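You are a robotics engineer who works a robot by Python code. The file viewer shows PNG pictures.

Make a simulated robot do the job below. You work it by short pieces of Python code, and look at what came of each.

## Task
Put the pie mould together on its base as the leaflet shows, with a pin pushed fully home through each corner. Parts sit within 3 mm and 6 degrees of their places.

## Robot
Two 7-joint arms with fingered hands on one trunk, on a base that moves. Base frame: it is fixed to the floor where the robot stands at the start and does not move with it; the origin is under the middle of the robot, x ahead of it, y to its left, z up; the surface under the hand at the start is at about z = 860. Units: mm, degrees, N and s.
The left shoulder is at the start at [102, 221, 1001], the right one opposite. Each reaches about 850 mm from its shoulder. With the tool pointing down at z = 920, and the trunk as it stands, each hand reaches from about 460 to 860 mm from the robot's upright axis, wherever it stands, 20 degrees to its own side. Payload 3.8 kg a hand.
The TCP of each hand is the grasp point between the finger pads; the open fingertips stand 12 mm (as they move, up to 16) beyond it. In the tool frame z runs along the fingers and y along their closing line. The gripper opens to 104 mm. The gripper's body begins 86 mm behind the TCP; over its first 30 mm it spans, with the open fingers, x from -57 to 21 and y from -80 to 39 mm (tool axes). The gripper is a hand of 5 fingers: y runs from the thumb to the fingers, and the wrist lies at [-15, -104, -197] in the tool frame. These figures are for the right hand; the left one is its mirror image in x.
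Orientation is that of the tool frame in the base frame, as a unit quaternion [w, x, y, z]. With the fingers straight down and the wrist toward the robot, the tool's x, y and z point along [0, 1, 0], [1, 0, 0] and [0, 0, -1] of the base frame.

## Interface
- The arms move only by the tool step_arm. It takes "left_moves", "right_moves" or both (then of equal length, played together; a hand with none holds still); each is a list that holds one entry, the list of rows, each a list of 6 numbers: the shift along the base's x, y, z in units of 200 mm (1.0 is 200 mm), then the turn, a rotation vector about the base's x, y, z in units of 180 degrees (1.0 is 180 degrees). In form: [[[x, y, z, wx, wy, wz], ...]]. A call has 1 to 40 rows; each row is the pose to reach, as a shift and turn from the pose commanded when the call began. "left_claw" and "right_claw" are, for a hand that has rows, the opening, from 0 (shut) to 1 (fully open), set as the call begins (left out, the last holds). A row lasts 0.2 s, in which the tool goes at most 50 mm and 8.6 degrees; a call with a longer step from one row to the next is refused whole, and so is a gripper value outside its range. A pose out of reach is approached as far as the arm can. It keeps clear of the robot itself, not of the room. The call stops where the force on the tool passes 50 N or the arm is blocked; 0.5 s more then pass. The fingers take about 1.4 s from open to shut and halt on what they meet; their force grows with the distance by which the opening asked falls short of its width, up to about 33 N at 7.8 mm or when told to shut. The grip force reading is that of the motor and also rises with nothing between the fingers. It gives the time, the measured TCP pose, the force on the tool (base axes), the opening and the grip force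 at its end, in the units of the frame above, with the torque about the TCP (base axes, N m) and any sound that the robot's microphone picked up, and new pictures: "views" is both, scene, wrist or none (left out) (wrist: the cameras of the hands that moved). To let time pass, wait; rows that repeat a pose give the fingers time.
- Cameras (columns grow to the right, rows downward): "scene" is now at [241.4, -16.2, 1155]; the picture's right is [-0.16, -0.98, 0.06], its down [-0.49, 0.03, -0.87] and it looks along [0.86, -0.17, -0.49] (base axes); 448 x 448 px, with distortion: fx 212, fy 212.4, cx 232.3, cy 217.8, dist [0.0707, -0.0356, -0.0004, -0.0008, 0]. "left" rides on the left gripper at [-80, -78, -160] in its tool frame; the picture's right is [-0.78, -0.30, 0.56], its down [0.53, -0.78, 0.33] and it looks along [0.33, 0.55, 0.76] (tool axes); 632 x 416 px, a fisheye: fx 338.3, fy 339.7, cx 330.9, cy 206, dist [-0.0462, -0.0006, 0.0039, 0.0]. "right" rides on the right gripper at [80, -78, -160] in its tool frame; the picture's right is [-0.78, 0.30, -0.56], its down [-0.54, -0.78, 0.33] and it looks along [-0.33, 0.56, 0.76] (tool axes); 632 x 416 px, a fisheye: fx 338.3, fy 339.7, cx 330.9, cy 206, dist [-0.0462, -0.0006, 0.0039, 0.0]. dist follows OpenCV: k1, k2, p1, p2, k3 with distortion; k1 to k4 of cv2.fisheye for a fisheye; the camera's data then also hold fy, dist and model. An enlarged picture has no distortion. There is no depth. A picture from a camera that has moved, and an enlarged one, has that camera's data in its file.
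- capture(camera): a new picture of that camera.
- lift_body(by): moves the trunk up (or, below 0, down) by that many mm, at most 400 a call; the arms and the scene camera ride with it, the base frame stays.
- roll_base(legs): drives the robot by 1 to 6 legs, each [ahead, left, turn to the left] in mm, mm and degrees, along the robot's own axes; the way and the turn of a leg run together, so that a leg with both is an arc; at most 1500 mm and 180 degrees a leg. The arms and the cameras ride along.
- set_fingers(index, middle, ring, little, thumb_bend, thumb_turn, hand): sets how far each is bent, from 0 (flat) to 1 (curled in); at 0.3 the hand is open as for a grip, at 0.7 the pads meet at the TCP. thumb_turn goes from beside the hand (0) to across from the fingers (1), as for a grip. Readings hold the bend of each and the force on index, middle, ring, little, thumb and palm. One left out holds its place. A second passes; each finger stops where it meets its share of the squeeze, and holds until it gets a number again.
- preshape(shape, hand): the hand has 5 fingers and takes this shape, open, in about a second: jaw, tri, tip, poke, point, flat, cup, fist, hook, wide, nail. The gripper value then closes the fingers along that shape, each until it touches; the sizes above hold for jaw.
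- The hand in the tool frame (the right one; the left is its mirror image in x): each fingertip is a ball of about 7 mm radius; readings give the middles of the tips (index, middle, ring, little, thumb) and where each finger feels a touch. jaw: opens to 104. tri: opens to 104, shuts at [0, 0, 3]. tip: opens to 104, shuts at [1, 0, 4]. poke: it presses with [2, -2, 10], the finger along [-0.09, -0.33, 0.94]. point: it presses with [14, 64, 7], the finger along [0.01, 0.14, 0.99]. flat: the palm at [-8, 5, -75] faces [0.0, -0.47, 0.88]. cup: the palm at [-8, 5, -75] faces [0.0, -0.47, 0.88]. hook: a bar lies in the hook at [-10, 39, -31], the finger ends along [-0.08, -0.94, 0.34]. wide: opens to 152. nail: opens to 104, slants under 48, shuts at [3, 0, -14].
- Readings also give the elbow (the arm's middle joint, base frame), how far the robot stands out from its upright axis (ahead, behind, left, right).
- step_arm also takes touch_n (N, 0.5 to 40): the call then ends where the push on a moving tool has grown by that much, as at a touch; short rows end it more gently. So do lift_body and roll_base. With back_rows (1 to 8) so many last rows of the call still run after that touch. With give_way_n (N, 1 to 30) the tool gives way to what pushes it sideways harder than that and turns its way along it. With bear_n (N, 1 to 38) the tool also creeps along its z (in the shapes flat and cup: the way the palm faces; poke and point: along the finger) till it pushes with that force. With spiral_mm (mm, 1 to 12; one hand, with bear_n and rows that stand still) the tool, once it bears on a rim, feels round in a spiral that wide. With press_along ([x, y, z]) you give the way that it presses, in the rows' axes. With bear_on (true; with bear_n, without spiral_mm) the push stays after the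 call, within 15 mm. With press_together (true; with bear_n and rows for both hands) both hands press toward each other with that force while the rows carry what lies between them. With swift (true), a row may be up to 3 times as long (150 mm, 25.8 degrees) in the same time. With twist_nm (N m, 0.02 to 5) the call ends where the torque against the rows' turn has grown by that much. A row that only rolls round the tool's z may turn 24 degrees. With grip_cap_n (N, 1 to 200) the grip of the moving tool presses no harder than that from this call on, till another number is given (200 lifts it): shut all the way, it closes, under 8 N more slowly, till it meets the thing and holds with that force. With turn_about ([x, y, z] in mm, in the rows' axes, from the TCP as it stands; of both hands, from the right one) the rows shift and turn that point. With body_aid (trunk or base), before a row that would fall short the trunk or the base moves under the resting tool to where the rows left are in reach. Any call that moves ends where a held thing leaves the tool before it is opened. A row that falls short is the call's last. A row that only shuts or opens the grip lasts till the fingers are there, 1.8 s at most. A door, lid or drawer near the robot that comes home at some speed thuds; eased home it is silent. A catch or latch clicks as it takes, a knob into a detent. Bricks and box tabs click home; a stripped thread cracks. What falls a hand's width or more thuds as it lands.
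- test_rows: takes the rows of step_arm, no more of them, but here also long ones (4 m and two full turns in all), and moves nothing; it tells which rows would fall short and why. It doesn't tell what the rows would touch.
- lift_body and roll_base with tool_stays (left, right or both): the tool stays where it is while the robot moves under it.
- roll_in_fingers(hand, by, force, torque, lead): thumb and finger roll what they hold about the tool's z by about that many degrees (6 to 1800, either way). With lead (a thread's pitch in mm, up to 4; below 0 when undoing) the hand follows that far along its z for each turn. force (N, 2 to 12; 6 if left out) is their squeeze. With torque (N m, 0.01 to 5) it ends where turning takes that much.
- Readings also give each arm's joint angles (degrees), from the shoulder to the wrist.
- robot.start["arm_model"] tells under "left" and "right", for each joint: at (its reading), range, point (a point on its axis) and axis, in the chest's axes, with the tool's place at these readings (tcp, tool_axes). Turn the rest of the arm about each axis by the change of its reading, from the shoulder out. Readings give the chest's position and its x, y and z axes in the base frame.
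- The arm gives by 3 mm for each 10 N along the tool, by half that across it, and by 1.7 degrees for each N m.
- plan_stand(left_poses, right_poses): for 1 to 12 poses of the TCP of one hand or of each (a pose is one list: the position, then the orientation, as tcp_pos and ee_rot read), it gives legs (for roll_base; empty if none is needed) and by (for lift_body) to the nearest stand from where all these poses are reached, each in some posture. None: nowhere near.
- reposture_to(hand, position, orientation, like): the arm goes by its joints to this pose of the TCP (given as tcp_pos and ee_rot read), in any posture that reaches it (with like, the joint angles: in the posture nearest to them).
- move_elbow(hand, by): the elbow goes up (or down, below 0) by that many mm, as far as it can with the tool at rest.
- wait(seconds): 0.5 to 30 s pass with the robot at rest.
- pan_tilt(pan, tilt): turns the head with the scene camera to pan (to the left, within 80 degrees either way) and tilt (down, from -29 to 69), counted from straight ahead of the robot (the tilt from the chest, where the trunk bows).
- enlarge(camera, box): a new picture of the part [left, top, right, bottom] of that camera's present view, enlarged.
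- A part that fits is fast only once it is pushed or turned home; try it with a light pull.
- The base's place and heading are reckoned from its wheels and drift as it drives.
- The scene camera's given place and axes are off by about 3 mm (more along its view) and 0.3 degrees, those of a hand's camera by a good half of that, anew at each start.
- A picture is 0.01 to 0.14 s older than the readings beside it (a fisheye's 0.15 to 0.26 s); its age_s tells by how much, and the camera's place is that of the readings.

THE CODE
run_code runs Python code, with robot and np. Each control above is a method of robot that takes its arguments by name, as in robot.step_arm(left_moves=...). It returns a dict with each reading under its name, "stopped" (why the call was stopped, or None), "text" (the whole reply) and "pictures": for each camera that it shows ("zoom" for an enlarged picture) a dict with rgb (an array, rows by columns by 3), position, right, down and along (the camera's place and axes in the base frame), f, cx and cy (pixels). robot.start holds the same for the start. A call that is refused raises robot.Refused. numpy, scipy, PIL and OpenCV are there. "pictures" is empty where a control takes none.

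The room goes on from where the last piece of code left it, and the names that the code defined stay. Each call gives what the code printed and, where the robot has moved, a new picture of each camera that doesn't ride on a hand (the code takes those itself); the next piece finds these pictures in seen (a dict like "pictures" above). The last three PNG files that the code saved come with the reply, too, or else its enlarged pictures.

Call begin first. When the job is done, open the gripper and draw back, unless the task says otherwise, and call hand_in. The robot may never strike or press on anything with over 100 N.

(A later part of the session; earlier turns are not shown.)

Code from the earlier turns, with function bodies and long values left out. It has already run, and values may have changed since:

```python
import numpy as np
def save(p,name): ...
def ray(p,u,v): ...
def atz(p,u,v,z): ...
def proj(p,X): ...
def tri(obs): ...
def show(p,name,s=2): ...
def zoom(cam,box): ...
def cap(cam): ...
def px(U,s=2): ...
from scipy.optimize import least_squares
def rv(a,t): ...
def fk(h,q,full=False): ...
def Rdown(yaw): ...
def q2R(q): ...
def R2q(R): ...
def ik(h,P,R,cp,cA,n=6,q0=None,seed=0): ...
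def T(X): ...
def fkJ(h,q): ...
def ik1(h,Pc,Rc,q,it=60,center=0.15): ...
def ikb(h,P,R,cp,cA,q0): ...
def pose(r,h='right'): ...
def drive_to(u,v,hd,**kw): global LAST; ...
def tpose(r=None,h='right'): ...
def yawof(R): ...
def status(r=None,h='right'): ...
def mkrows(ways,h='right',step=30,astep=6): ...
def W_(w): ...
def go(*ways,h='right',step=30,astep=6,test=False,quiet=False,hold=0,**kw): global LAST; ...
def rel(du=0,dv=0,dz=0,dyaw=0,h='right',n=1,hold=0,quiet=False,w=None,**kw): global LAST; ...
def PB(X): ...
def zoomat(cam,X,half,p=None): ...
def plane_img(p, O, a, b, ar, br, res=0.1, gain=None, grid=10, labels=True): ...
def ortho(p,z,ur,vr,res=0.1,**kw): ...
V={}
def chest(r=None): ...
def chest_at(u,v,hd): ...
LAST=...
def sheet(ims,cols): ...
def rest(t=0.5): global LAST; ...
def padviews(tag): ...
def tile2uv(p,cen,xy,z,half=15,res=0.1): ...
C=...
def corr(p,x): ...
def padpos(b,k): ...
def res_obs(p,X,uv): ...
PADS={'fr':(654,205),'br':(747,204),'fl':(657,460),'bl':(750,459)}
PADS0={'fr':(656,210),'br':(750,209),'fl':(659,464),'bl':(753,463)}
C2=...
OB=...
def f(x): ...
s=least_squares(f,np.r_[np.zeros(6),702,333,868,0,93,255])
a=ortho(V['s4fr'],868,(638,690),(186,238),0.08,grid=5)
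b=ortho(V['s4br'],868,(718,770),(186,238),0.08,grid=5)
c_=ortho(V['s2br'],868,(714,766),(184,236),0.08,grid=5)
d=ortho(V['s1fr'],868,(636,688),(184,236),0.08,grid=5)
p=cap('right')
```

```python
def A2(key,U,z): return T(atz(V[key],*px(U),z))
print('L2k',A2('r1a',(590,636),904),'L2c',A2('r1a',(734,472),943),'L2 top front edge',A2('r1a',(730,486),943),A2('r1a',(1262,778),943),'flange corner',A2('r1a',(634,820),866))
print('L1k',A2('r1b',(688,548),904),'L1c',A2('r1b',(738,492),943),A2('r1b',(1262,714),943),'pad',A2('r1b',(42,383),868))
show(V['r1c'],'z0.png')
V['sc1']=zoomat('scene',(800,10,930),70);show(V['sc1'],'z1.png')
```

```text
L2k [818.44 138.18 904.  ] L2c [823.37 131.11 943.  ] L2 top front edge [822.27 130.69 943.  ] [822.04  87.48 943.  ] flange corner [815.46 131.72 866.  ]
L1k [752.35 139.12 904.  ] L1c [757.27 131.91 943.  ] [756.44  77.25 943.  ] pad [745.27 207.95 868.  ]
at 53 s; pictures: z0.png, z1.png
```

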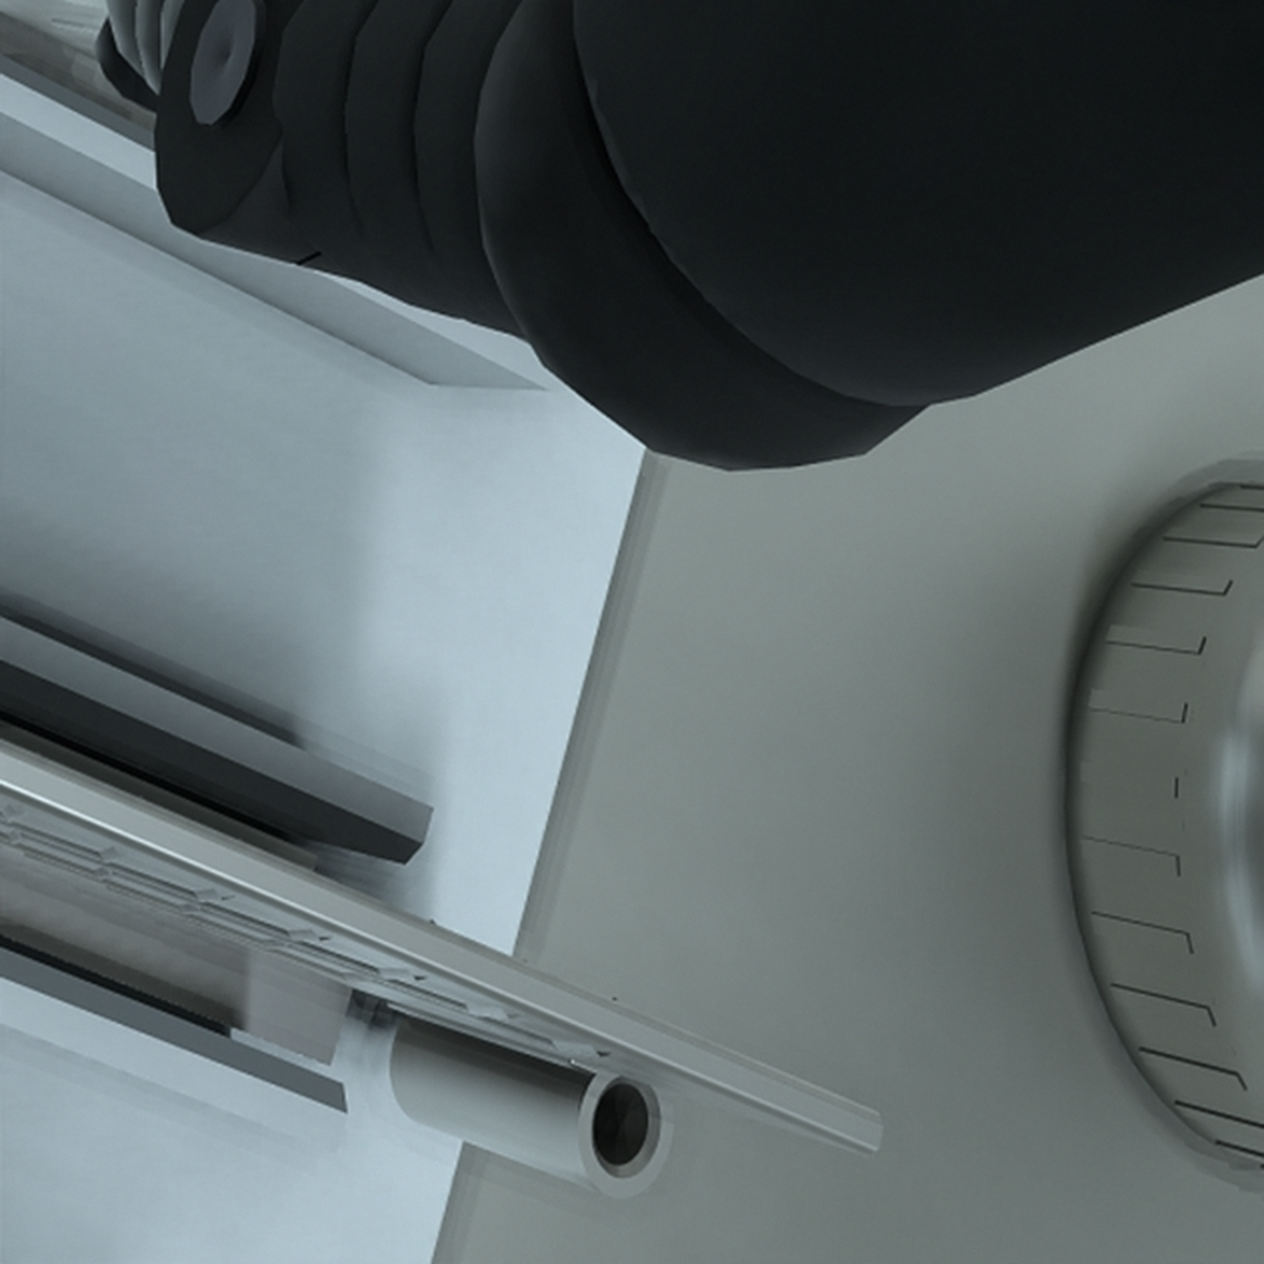

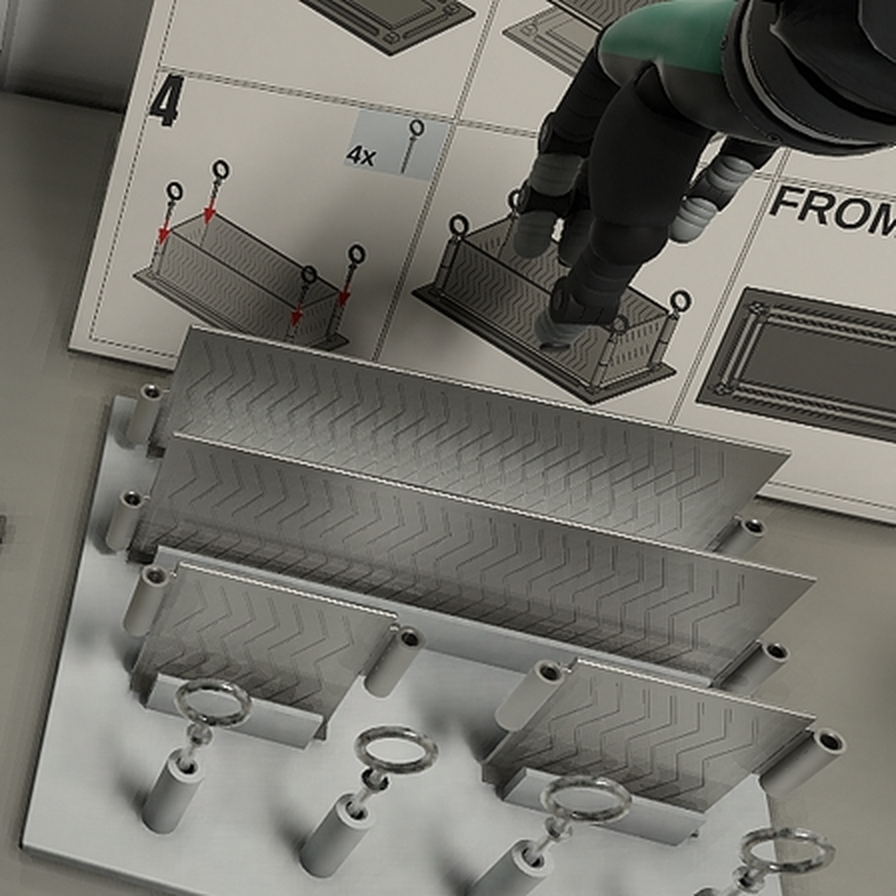

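```python
print('L1k2',A2('r1c',(622,1123),904),'L1c2',A2('r1c',(878,1130),943))
for n,(k,a,b) in dict(L1k1=('r1b',(688,548),(132,498)),L1c1=('r1b',(738,492),(176,434)),L1k2=('r1c',(622,1123),(774,651)),L1c2=('r1c',(878,1130),(815,578)),L2k1=('r1a',(590,636),(150,391)),L2c1=('r1a',(734,472),(191,326))).items():
    X,e=tri([(V[k],*px(a)),(V['sc1'],*px(b))]);print(n,T(X),e)
for U in [(176,434),(815,578),(191,326),(790,452)]: print(A2('sc1',U,943))
```

```text
L1k2 [ 748.87 -116.47  904.  ] L1c2 [ 753.9  -110.79  943.  ]
L1k1 [751.71 136.62 910.7 ] [1.33, 1.33]
L1c1 [756.2  128.77 949.2 ] [2.08, 2.08]
L1k2 [ 748.93 -115.74  906.61] [1.03, 1.03]
L1c2 [ 753.9  -109.24  946.1 ] [0.9, 0.9]
L2k1 [816.05 135.97 911.07] [0.99, 0.99]
L2c1 [820.3  128.39 949.66] [1.63, 1.63]
[761.23 125.99 943.  ]
[ 757.62 -112.6   943.  ]
[826.79 126.04 943.  ]
[ 823.72 -114.2   943.  ]
at 53 s; pictures: none, as the robot has not moved
```

```python
LAST=robot.preshape(shape='tri',hand='right');print(LAST['right_fingertips'])
go((821.8,12,985,-0.8),right_claw=0.28,hold=3);print(LAST['right_fingertips'])
rest();p=cap('right');show(p,'z0.png')
V['r2a']=zoomat('right',(822,130,915),55,p);show(V['r2a'],'z1.png',1.5)
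```

```text
[[9.3, 57.8, 2.9], [-8.8, 59.4, 3.8], [-24.9, -8.5, -51.6], [-36.8, -9.1, -58.4], [0.2, -58.7, 2.1]]
P [822.86  13.15 983.  ] yaw -0.79 zax [  0.03  -0.16 -57.3 ] F [-0.13 -0.8  -0.4 ] M [ 0.04 -0.   -0.01] w 37.8 gf 11.3 stop None
   q [71.8, 96.7, -77.5, 128.5, 50.1, -67.5, 74.2] elb [ 543.89 -278.5  1233.1 ] ff [0.1, 0.0, 0.1, 0.0, 0.1, 0.1]
[[9.5, 22.8, 4.8], [-9.4, 22.6, 4.1], [-25.6, -6.9, -54.5], [-36.5, -8.6, -61.8], [-0.4, -28.4, 3.1]]
at 56 s; pictures: scene, z0.png, z1.png
```

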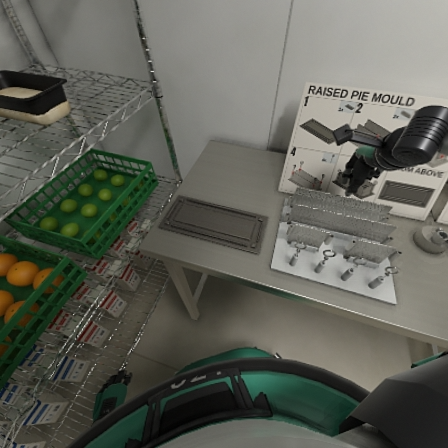

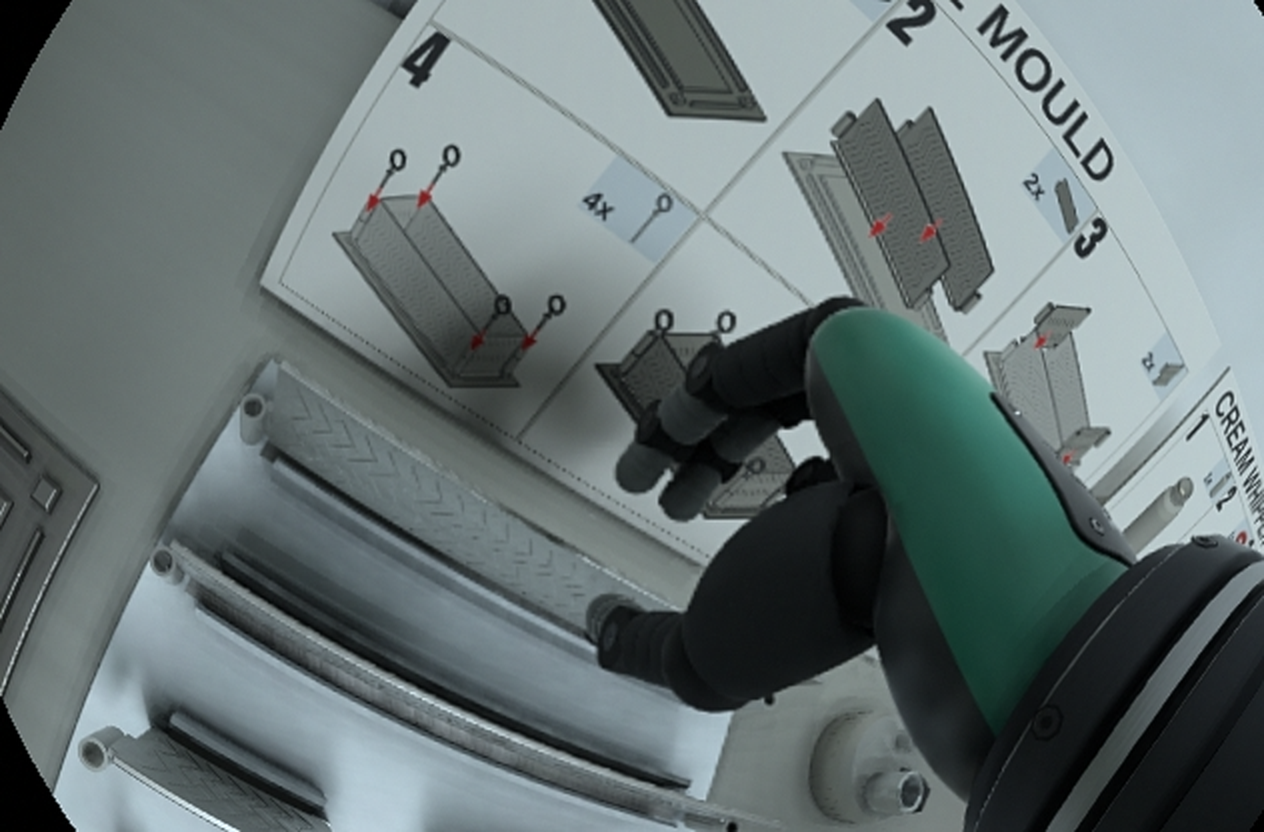

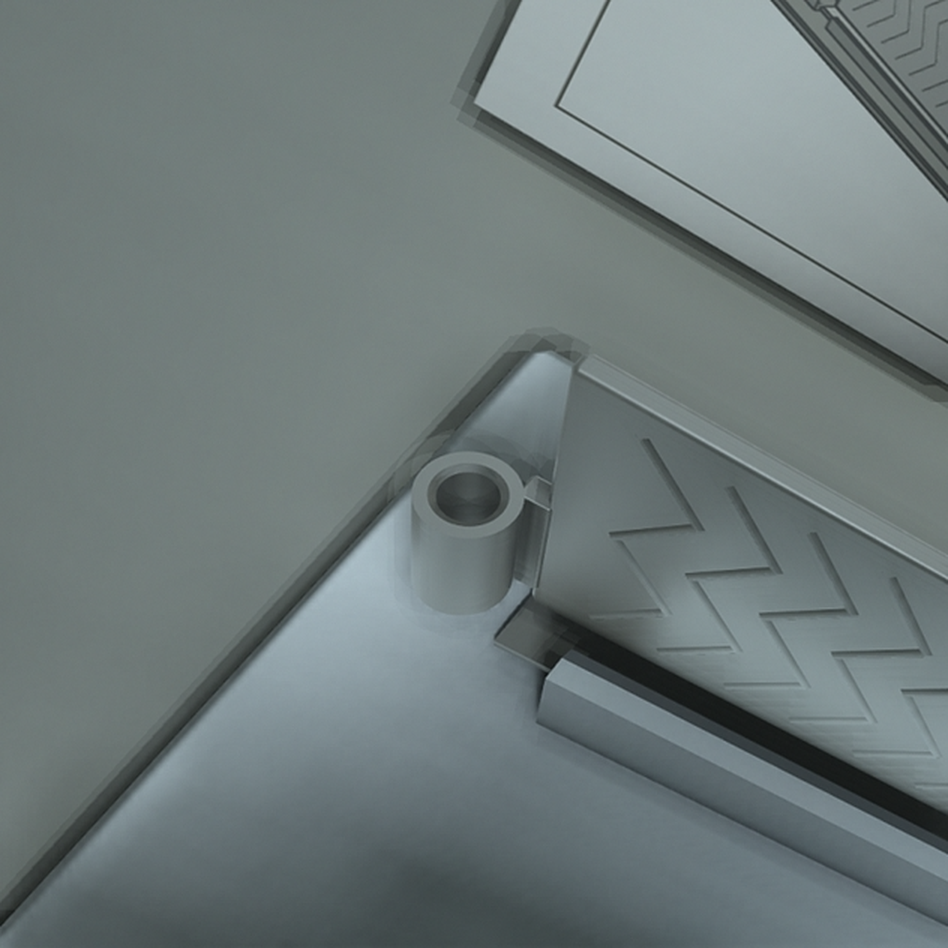

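```python
print(T(atz(V['r2a'],*px((468,495),1.5),904)),T(atz(V['r2a'],*px((584,359),1.5),943)))
go((821.8,10.5,950,-0.8),step=10,touch_n=5)
go((821.8,10.5,928,-0.8),step=8,touch_n=5)
rest();status();print(LAST['right_fingertips'])
p=cap('right');show(p,'z0.png')
show(zoom('right',[270,200,390,320]),'z1.png',1.5)
```

```text
[819.47 136.82 904.  ] [824.95 129.75 943.  ]
P [821.27   6.88 950.2 ] yaw -0.79 zax [  0.03  -0.16 -57.3 ] F [0.77 0.51 0.5 ] M [-0.01  0.01  0.01] w 30.3 gf 0.1 stop None
   q [68.5, 96.0, -80.4, 127.1, 45.1, -63.4, 77.5] elb [ 547.33 -273.46 1231.6 ] ff [0.0, 0.0, 0.0, 0.1, 0.0, 0.0]
P [820.89  13.26 927.6 ] yaw -0.79 zax [  0.03  -0.16 -57.3 ] F [ 0.07 -0.19  0.  ] M [-0.02 -0.02 -0.05] w 30.3 gf 0.1 stop None
   q [66.4, 93.8, -82.0, 125.7, 41.4, -62.0, 80.4] elb [ 555.1  -269.13 1227.4 ] ff [0.0, 0.1, 0.0, 0.0, 0.0, 0.0]
P [820.86  13.35 927.8 ] yaw -0.79 zax [  0.03  -0.16 -57.3 ] F [0.44 0.81 0.2 ] M [-0.01 -0.01  0.  ] w 30.3 gf 0.2 stop None
   q [66.4, 93.8, -82.0, 125.7, 41.4, -62.0, 80.4] elb [ 555.1  -269.13 1227.4 ] ff [0.0, 0.1, 0.1, 0.1, 0.0, 0.0]
[[8.9, 20.9, 4.3], [-9.4, 20.9, 4.9], [-24.5, -7.2, -55.2], [-36.0, -7.5, -61.8], [0.3, -22.0, 2.5]]
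at 59 s; pictures: scene, z0.png, z1.png
```

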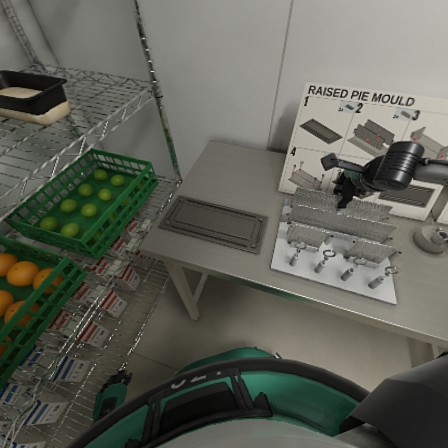

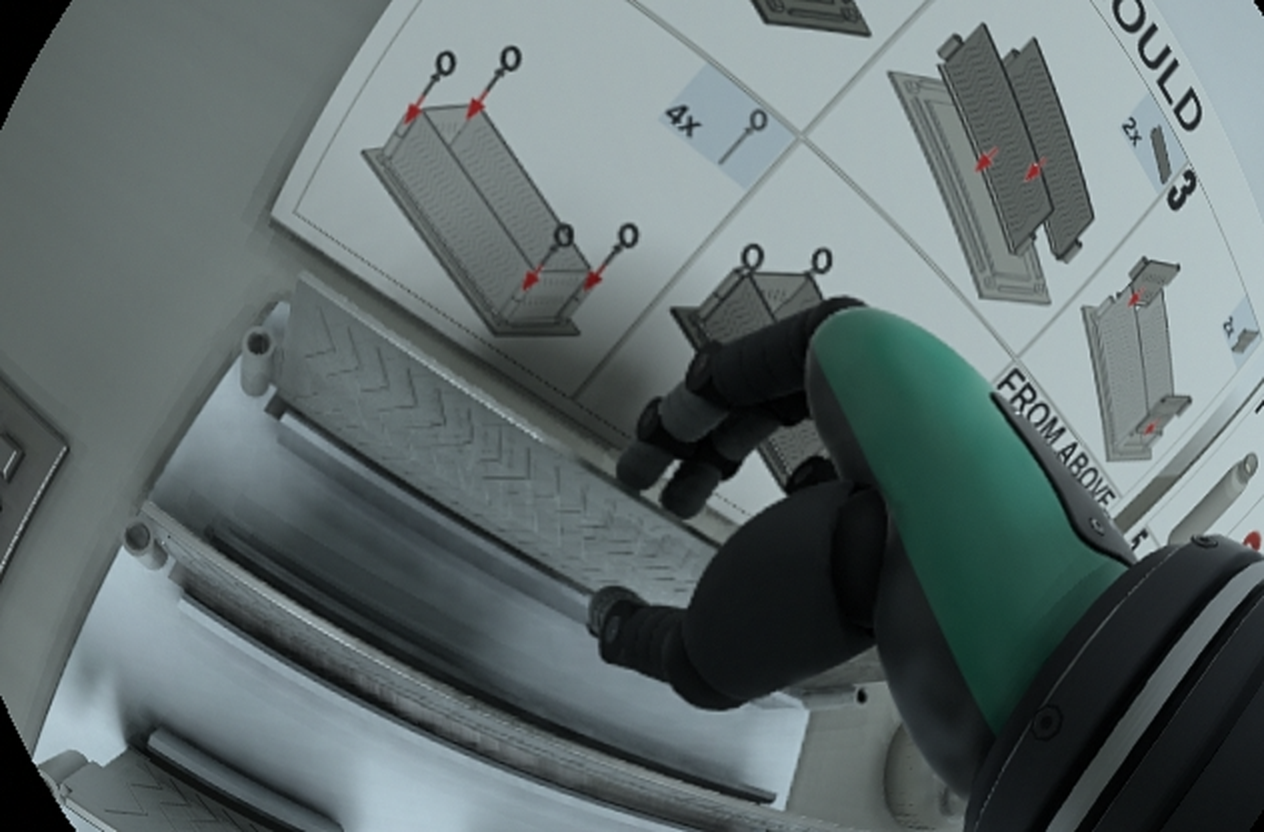

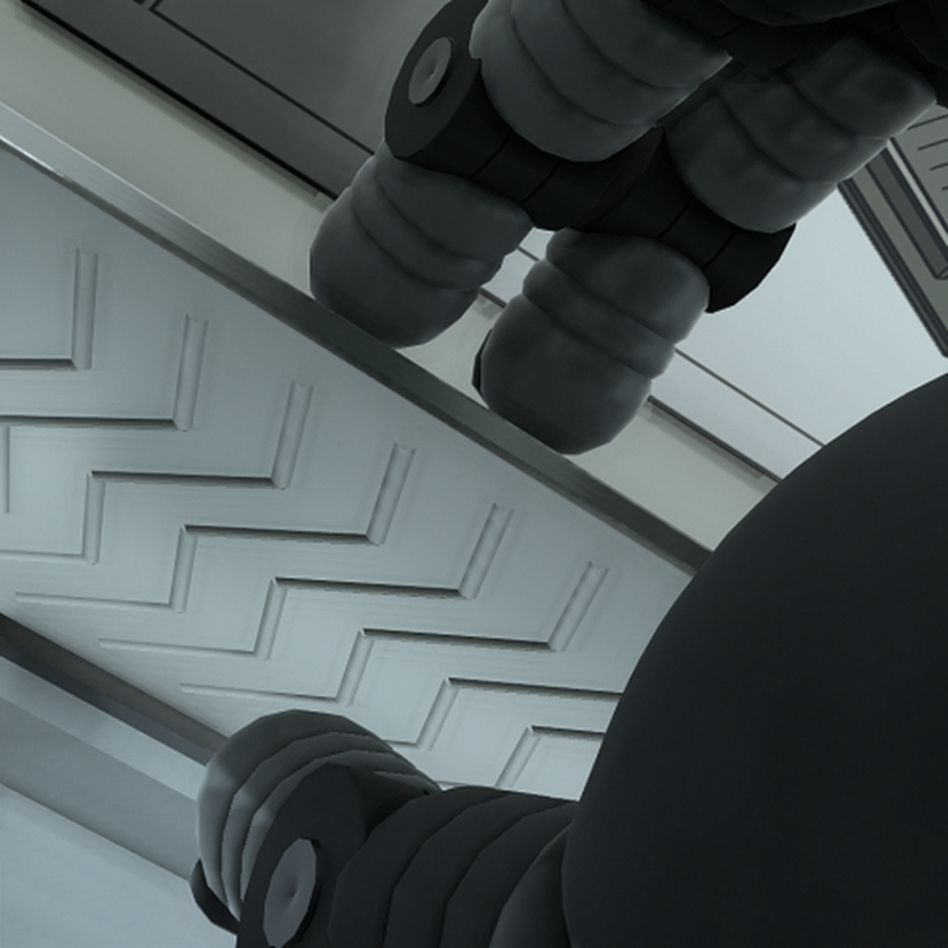

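```python
V['r3']=p
V['r3a']=zoomat('right',(822,130,915),60,p);show(V['r3a'],'z0.png',1.5)
V['r3b']=zoomat('right',(757,130,915),60,p);show(V['r3b'],'z1.png',1.5)
```

```text
at 59 s; pictures: z0.png, z1.png
```

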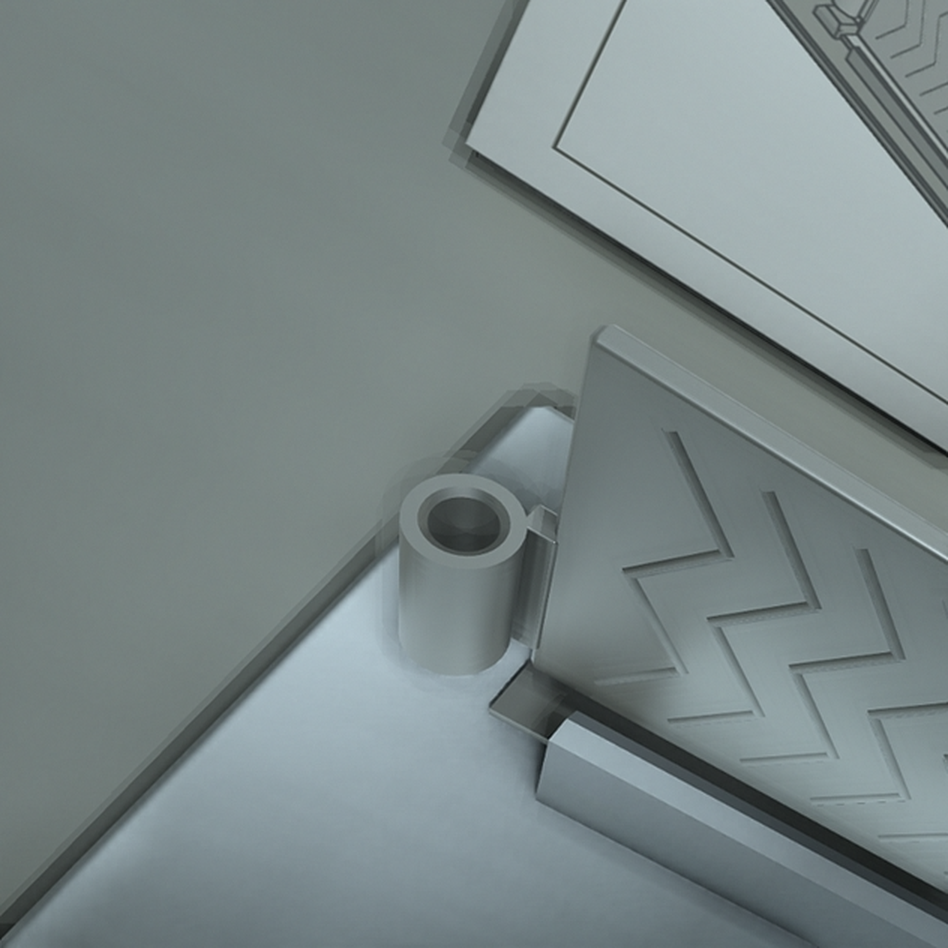

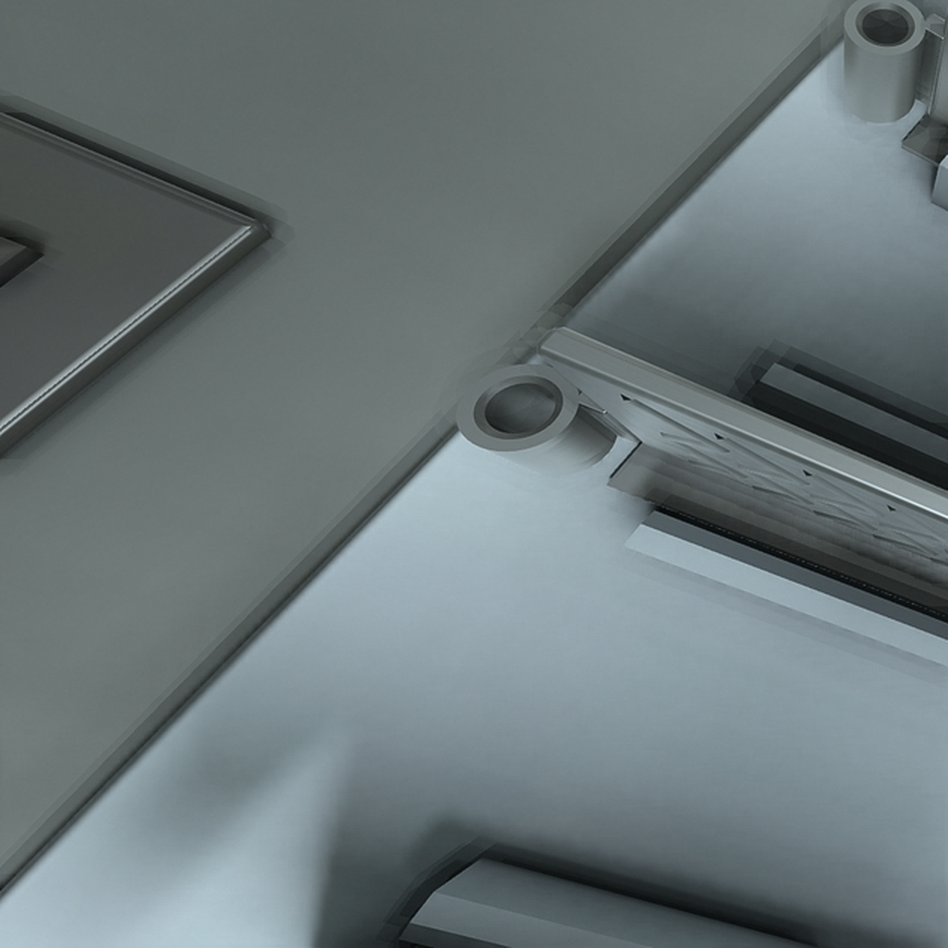

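```python
def A15(key,U,z): return T(atz(V[key],*px(U,1.5),z))
print(A15('r3a',(464,522),904),A15('r3a',(603,331),943),A15('r3a',(490,707),866),T(V['r3a']['position']))
print(A15('r3b',(518,408),904),A15('r3b',(547,337),943))
for o in [[('r1a',px((590,636))),('r2a',px((468,495),1.5)),('r3a',px((464,522),1.5))],[('r1a',px((734,472))),('r2a',px((584,359),1.5)),('r3a',px((603,331),1.5))]]:
    X,e=tri([(V[k],*u) for k,u in o]);print(T(X),e)
```

```text
[820.21 138.39 904.  ] [825.9  131.36 943.  ] [816.83 132.02 866.  ] [ 745.52   94.66 1088.9 ]
[753.48 139.24 904.  ] [758.38 132.27 943.  ]
[814.99 135.14 917.25] [0.69, 0.85, 0.17]
[819.83 128.41 954.35] [0.78, 0.97, 0.2]
at 59 s; pictures: none, as the robot has not moved
```

```python
rel(du=1.2,dv=-2,dz=-1,hold=1)
rel(right_claw=0.12,hold=2)
rel(right_claw=0.0,hold=5,grip_cap_n=30)
rest();status();print(LAST['right_fingertips']);print(LAST['text'])
p=cap('right');V['r4a']=zoomat('right',(822,130,915),60,p);show(V['r4a'],'z0.png',1.5)
show(zoom('right',[270,200,390,320]),'z1.png',1.5)
```

```text
P [824.44  11.5  928.1 ] yaw -0.79 zax [  0.03  -0.16 -57.3 ] F [-0.65 -0.25  0.6 ] M [-0.01 -0.    0.  ] w 30.3 gf 0.0 stop None
   q [66.3, 93.9, -82.0, 125.3, 41.5, -61.6, 80.1] elb [ 556.25 -270.19 1224.7 ] ff [0.0, 0.1, 0.0, 0.2, 0.1, 0.0]
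P [824.48  11.41 928.1 ] yaw -0.79 zax [  0.03  -0.16 -57.3 ] F [ 0.21 -0.56  0.2 ] M [-0.04 -0.01  0.01] w 12.5 gf 0.1 stop stopped in row 3 (right hand): the held thing left the tool; the commanded pose is now the measured one
   q [66.3, 93.9, -82.0, 125.3, 41.5, -61.6, 80.1] elb [ 556.25 -270.19 1224.7 ] ff [0.0, 0.0, 0.0, 0.1, 0.0, 0.1]
P [824.64  11.25 927.8 ] yaw -0.88 zax [  0.19  -0.13 -57.3 ] F [-0.14 -0.48 -0.4 ] M [ 0.01 -0.05 -0.06] w 0.1 gf 29.8 stop None
   q [66.3, 93.9, -82.0, 125.3, 41.4, -61.6, 80.3] elb [ 556.25 -270.19 1224.7 ] ff [15.0, 13.8, 0.0, 0.0, 28.4, 0.0]
P [824.64  11.25 927.8 ] yaw -0.88 zax [  0.19  -0.13 -57.3 ] F [ 0.31 -0.53 -0.1 ] M [-0.03  0.01 -0.03] w 0.1 gf 30.5 stop None
   q [66.3, 93.9, -82.0, 125.3, 41.4, -61.6, 80.3] elb [ 556.25 -270.19 1224.7 ] ff [15.1, 13.8, 0.1, 0.0, 28.5, 0.0]
[[9.8, 6.3, 3.7], [-7.3, 6.3, 3.5], [-25.3, -5.3, -65.0], [-37.0, -6.6, -70.1], [0.4, -5.8, 2.6]]
time_s: 65.0
left_tcp_pos: [405.1, 356.2, 489.3]
left_ee_rot: [-0.051, 0.669, 0.741, 0.032]
left_force: [-0.2, -0.6, -0.6]
left_mean force: [0.08, 0.26, -0.06]
left_moment: [0.0, 0.01, 0.03]
left_gripper_width: 103.6
left_finger_force: 0.0
left_shape: jaw
left_bend: [0.3, 0.3, 0.3, 0.3, 0.3, 0.97]
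left_finger forces: [0.0, 0.0, 0.1, 0.0, 0.0, 0.0]
left_fingertips: [[-6.3, 58.0, 3.2], [10.4, 58.7, 4.3], [27.6, 59.8, 0.7], [43.6, 56.5, -18.9], [-0.2, -58.9, 2.0]]
left_joint angles: [-30.0, 7.8, 0.2, 69.9, -4.2, 0.1, 3.8]
left_elbow: [143.6, 287.4, 967.7]
right_tcp_pos: [775.3, -281.2, 927.8]
right_ee_rot: [0.002, 0.827, 0.562, 0.0]
right_force: [0.1, -0.6, -0.1]
right_mean force: [0.2, -0.57, 0.0]
right_moment: [-0.02, 0.02, -0.03]
right_gripper_width: 0.1
right_finger_force: 30.5
right_shape: tri
right_bend: [0.7, 0.7, 1.0, 1.0, 0.71, 1.0]
right_finger forces: [15.1, 13.8, 0.1, 0.0, 28.5, 0.0]
right_fingertips: [[9.8, 6.3, 3.7], [-7.3, 6.3, 3.5], [-25.3, -5.3, -65.0], [-37.0, -6.6, -70.1], [0.4, -5.8, 2.6]]
right_touch: [[10.1, 2.4, 4.0], [-8.0, 1.6, 2.9], -, -, [0.9, -1.0, 3.5]]
right_joint angles: [66.3, 93.9, -82.0, 125.3, 41.4, -61.6, 80.3]
right_elbow: [424.7, -449.5, 1224.7]
trunk travel left (down, up): [-300.0, 157.0]
robot x, y, heading: [294.8, 50.4, 10.5]
stands out: [457.0, 359.0, 332.0, 580.0]
chest position: [282.9, 47.7, 1229.1]
chest axes: [[0.9819, 0.1774, -0.0661], [-0.1778, 0.9841, 0.0002], [0.0651, 0.0115, 0.9978]]
head pan, tilt: [-15.0, 48.1]
at 65 s; pictures: scene, z0.png, z1.png
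```

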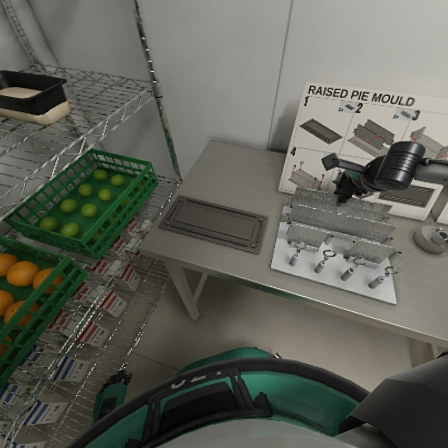

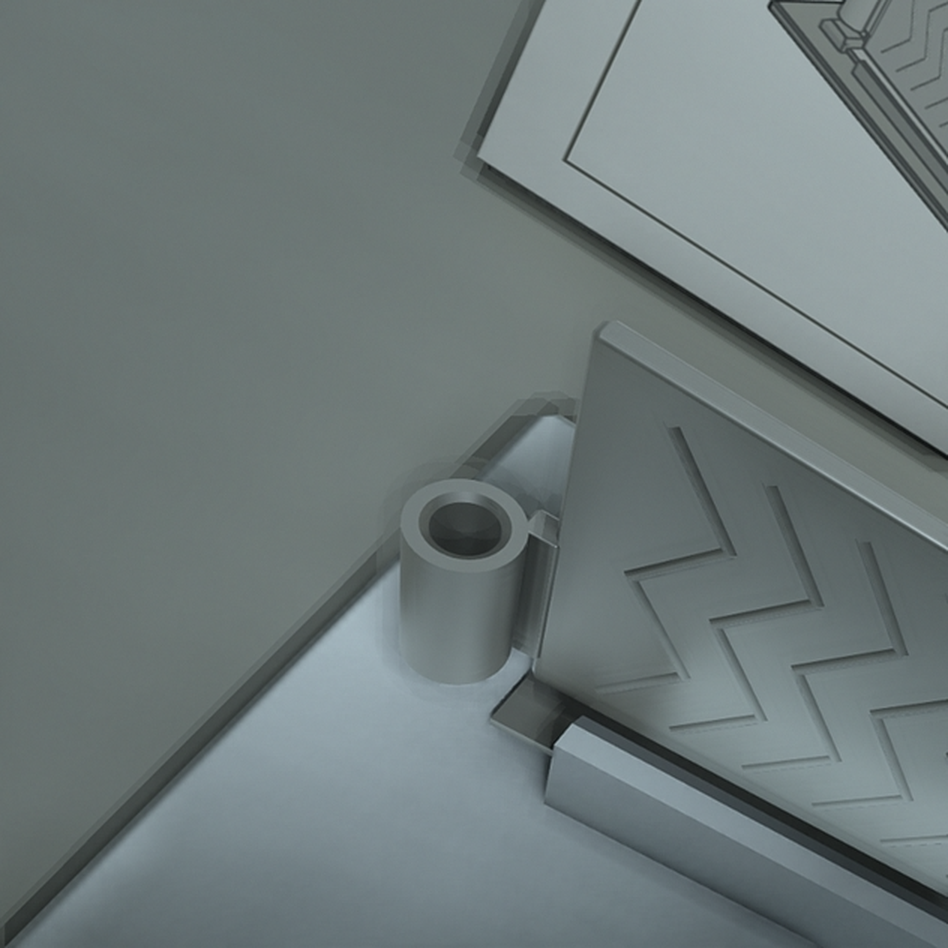

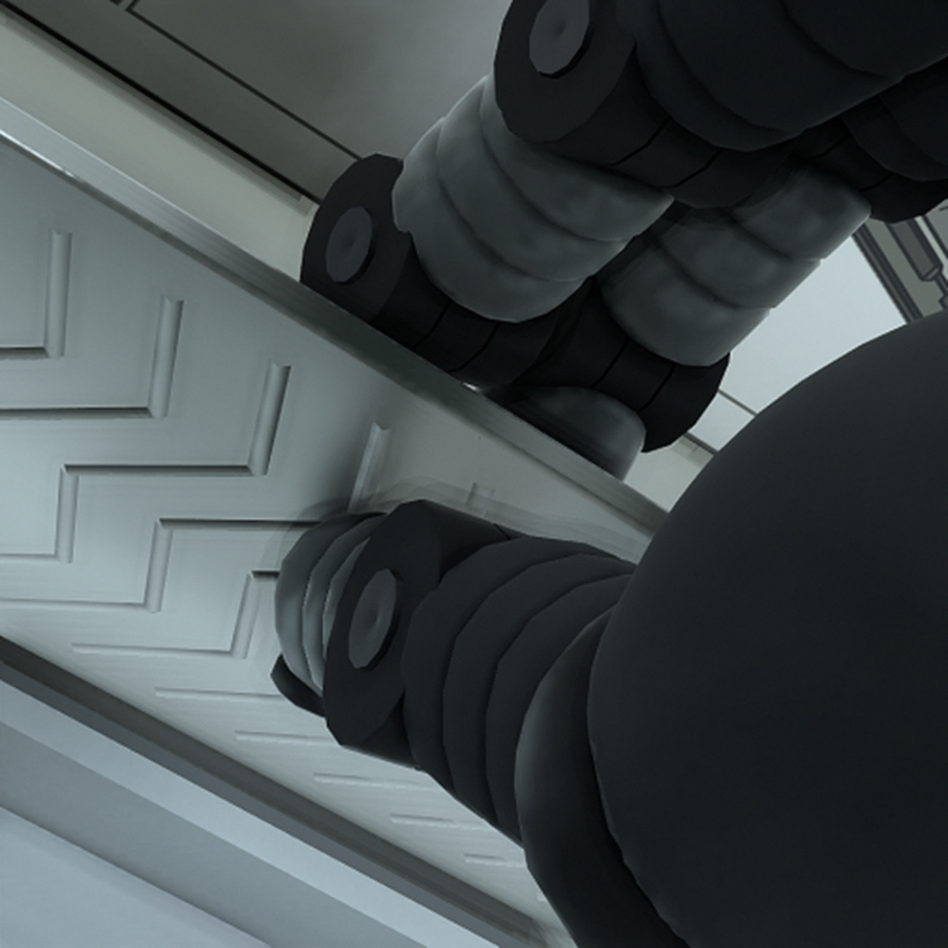

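```python
print(A15('r4a',(465,526),904),A15('r4a',(606,327),943),A15('r4a',(492,717),866))
rel(dz=12,n=3)
rel(dz=25,n=3)
rest();status();print(LAST['right_mean force'],LAST['right_fingertips'])
p=cap('right');show(p,'z0.png')
show(zoomat('scene',(800,10,930),70),'z1.png')
```

```text
[819.92 138.58 904.  ] [827.02 131.47 943.  ] [815.35 132.   866.  ]
P [825.17  10.71 939.4 ] yaw -0.88 zax [  0.19  -0.13 -57.3 ] F [-0.09 -1.74 -1.4 ] M [-0.02 -0.03 -0.03] w 0.1 gf 30.5 stop None
   q [67.1, 94.7, -80.7, 126.1, 43.3, -62.7, 78.8] elb [ 553.  -269.5 1228.3] ff [14.8, 13.7, 0.0, 0.1, 28.2, 0.1]
P [823.62  10.01 965.1 ] yaw -0.73 zax [  0.12  -0.23 -57.3 ] F [-0.22  0.02 -2.3 ] M [ 0.02 -0.    0.01] w 0.1 gf 29.9 stop None
   q [68.8, 96.2, -77.9, 127.4, 47.5, -65.0, 75.9] elb [ 548.33 -274.68 1234.5 ] ff [14.8, 13.7, 0.0, 0.1, 28.6, 0.1]
P [823.78   9.86 964.9 ] yaw -0.73 zax [  0.12  -0.23 -57.3 ] F [ 0.27  0.42 -2.3 ] M [-0.01  0.01  0.02] w 0.1 gf 29.6 stop None
   q [68.7, 96.2, -77.9, 127.4, 47.4, -65.0, 75.9] elb [ 548.33 -274.68 1234.5 ] ff [14.9, 13.9, 0.0, 0.1, 28.5, 0.0]
[0.29, -0.27, -2.24] [[10.5, 5.0, 5.0], [-8.8, 5.7, 3.6], [-25.4, -4.3, -64.7], [-37.0, -6.6, -70.1], [0.4, -5.8, 2.6]]
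at 67 s; pictures: scene, z0.png, z1.png
```

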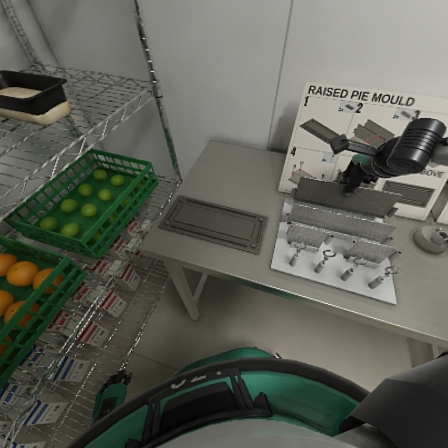

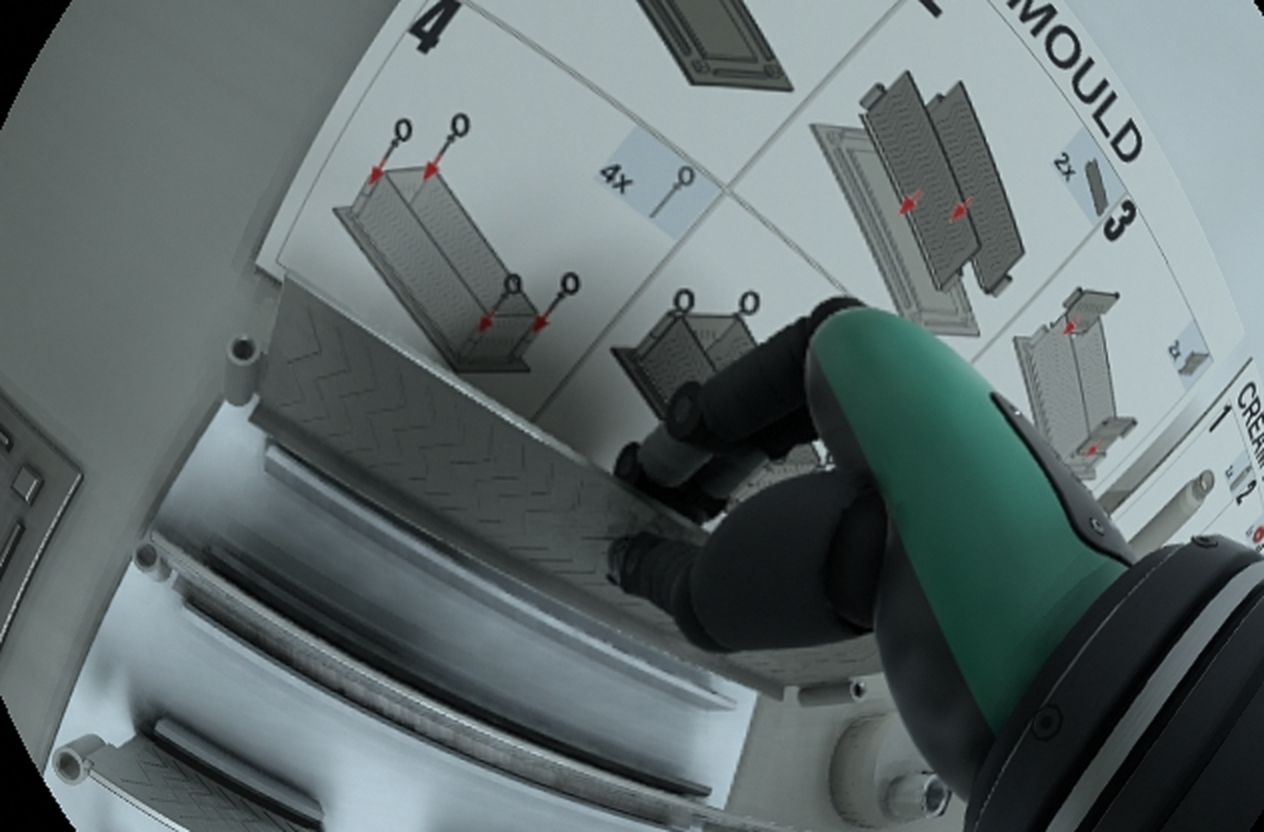

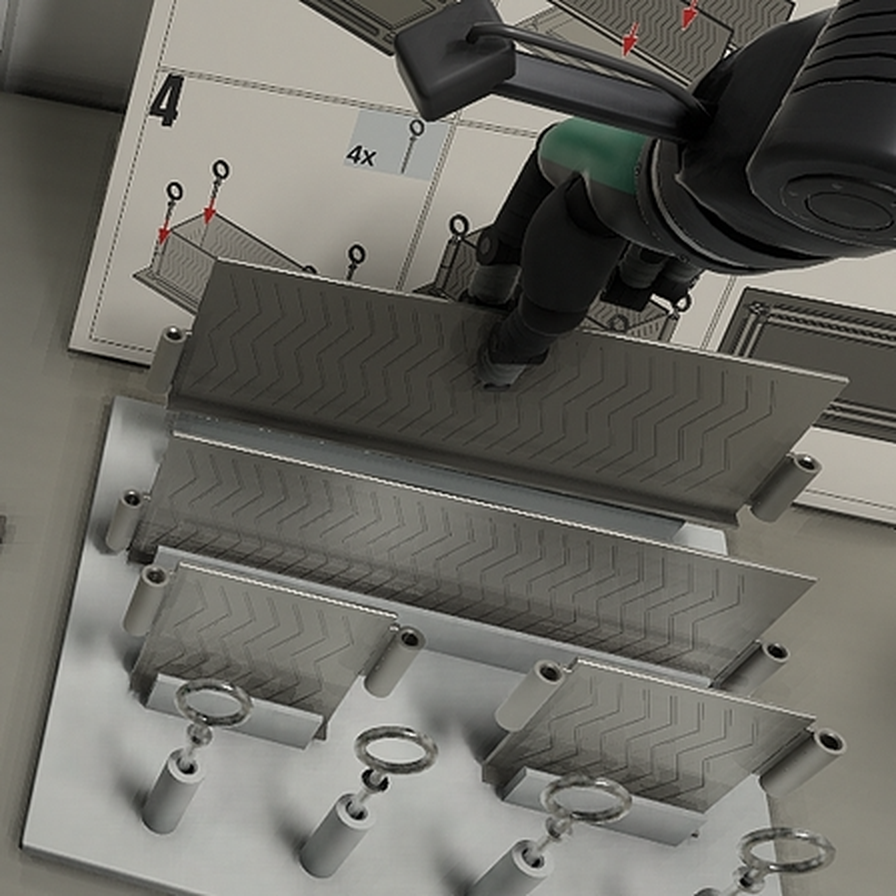

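```python
t=go((822,10,1045,-0.8),(795,160,1045,20),(765,300,1040,90),step=25,test=True)
if 'every row' in t['text']:
    go((822,10,1045,-0.8),(795,160,1045,20),(765,300,1040,90),step=25)
    t=go((735,332,1030,135),(743,332,1000,179.5),(743,332,930,179.5),test=True)
```

```text
every row is in reach
right fingertips at the last pose, as now bent (base frame): [[815.0, 19.0, 1037.0], [833.0, 13.0, 1037.0], [844.0, -2.0, 1106.0], [855.0, -8.0, 1111.0], [820.0, 5.0, 1038.0]]
P [ 764.74  302.5  1040.6 ] yaw 89.85 zax [ -0.21  -0.15 -57.3 ] F [ 0.41  0.9  -1.7 ] M [-0.03  0.04 -0.02] w 0.1 gf 29.7 stop None
   q [78.4, 52.8, -68.3, 100.4, 91.6, -64.9, -14.9] elb [ 673.58 -110.88 1183.2 ] ff [15.1, 14.2, 0.0, 0.0, 29.2, 0.1]
every row is in reach
right fingertips at the last pose, as now bent (base frame): [[804.0, 40.0, 926.0], [810.0, 57.0, 926.0], [825.0, 68.0, 995.0], [832.0, 79.0, 1000.0], [818.0, 44.0, 927.0]]
at 72 s; pictures: scene
```

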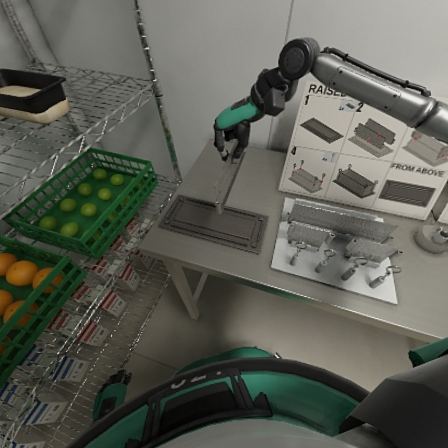

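```python
rest();P,R=tpose()
p=cap('right');V['h1']=p
V['h1a']=zoomat('right',P+R@[122,0,25],60,p);V['h1b']=zoomat('right',P+R@[-122,0,30],45,p)
V['h1s']=zoomat('scene',P+[0,0,-25],55)
show(V['h1a'],'z0.png',1.5);show(V['h1b'],'z1.png',1.5);show(V['h1s'],'z2.png',2)
H1=(P,R)
```

```text
at 73 s; pictures: scene, z0.png, z1.png, z2.png
```

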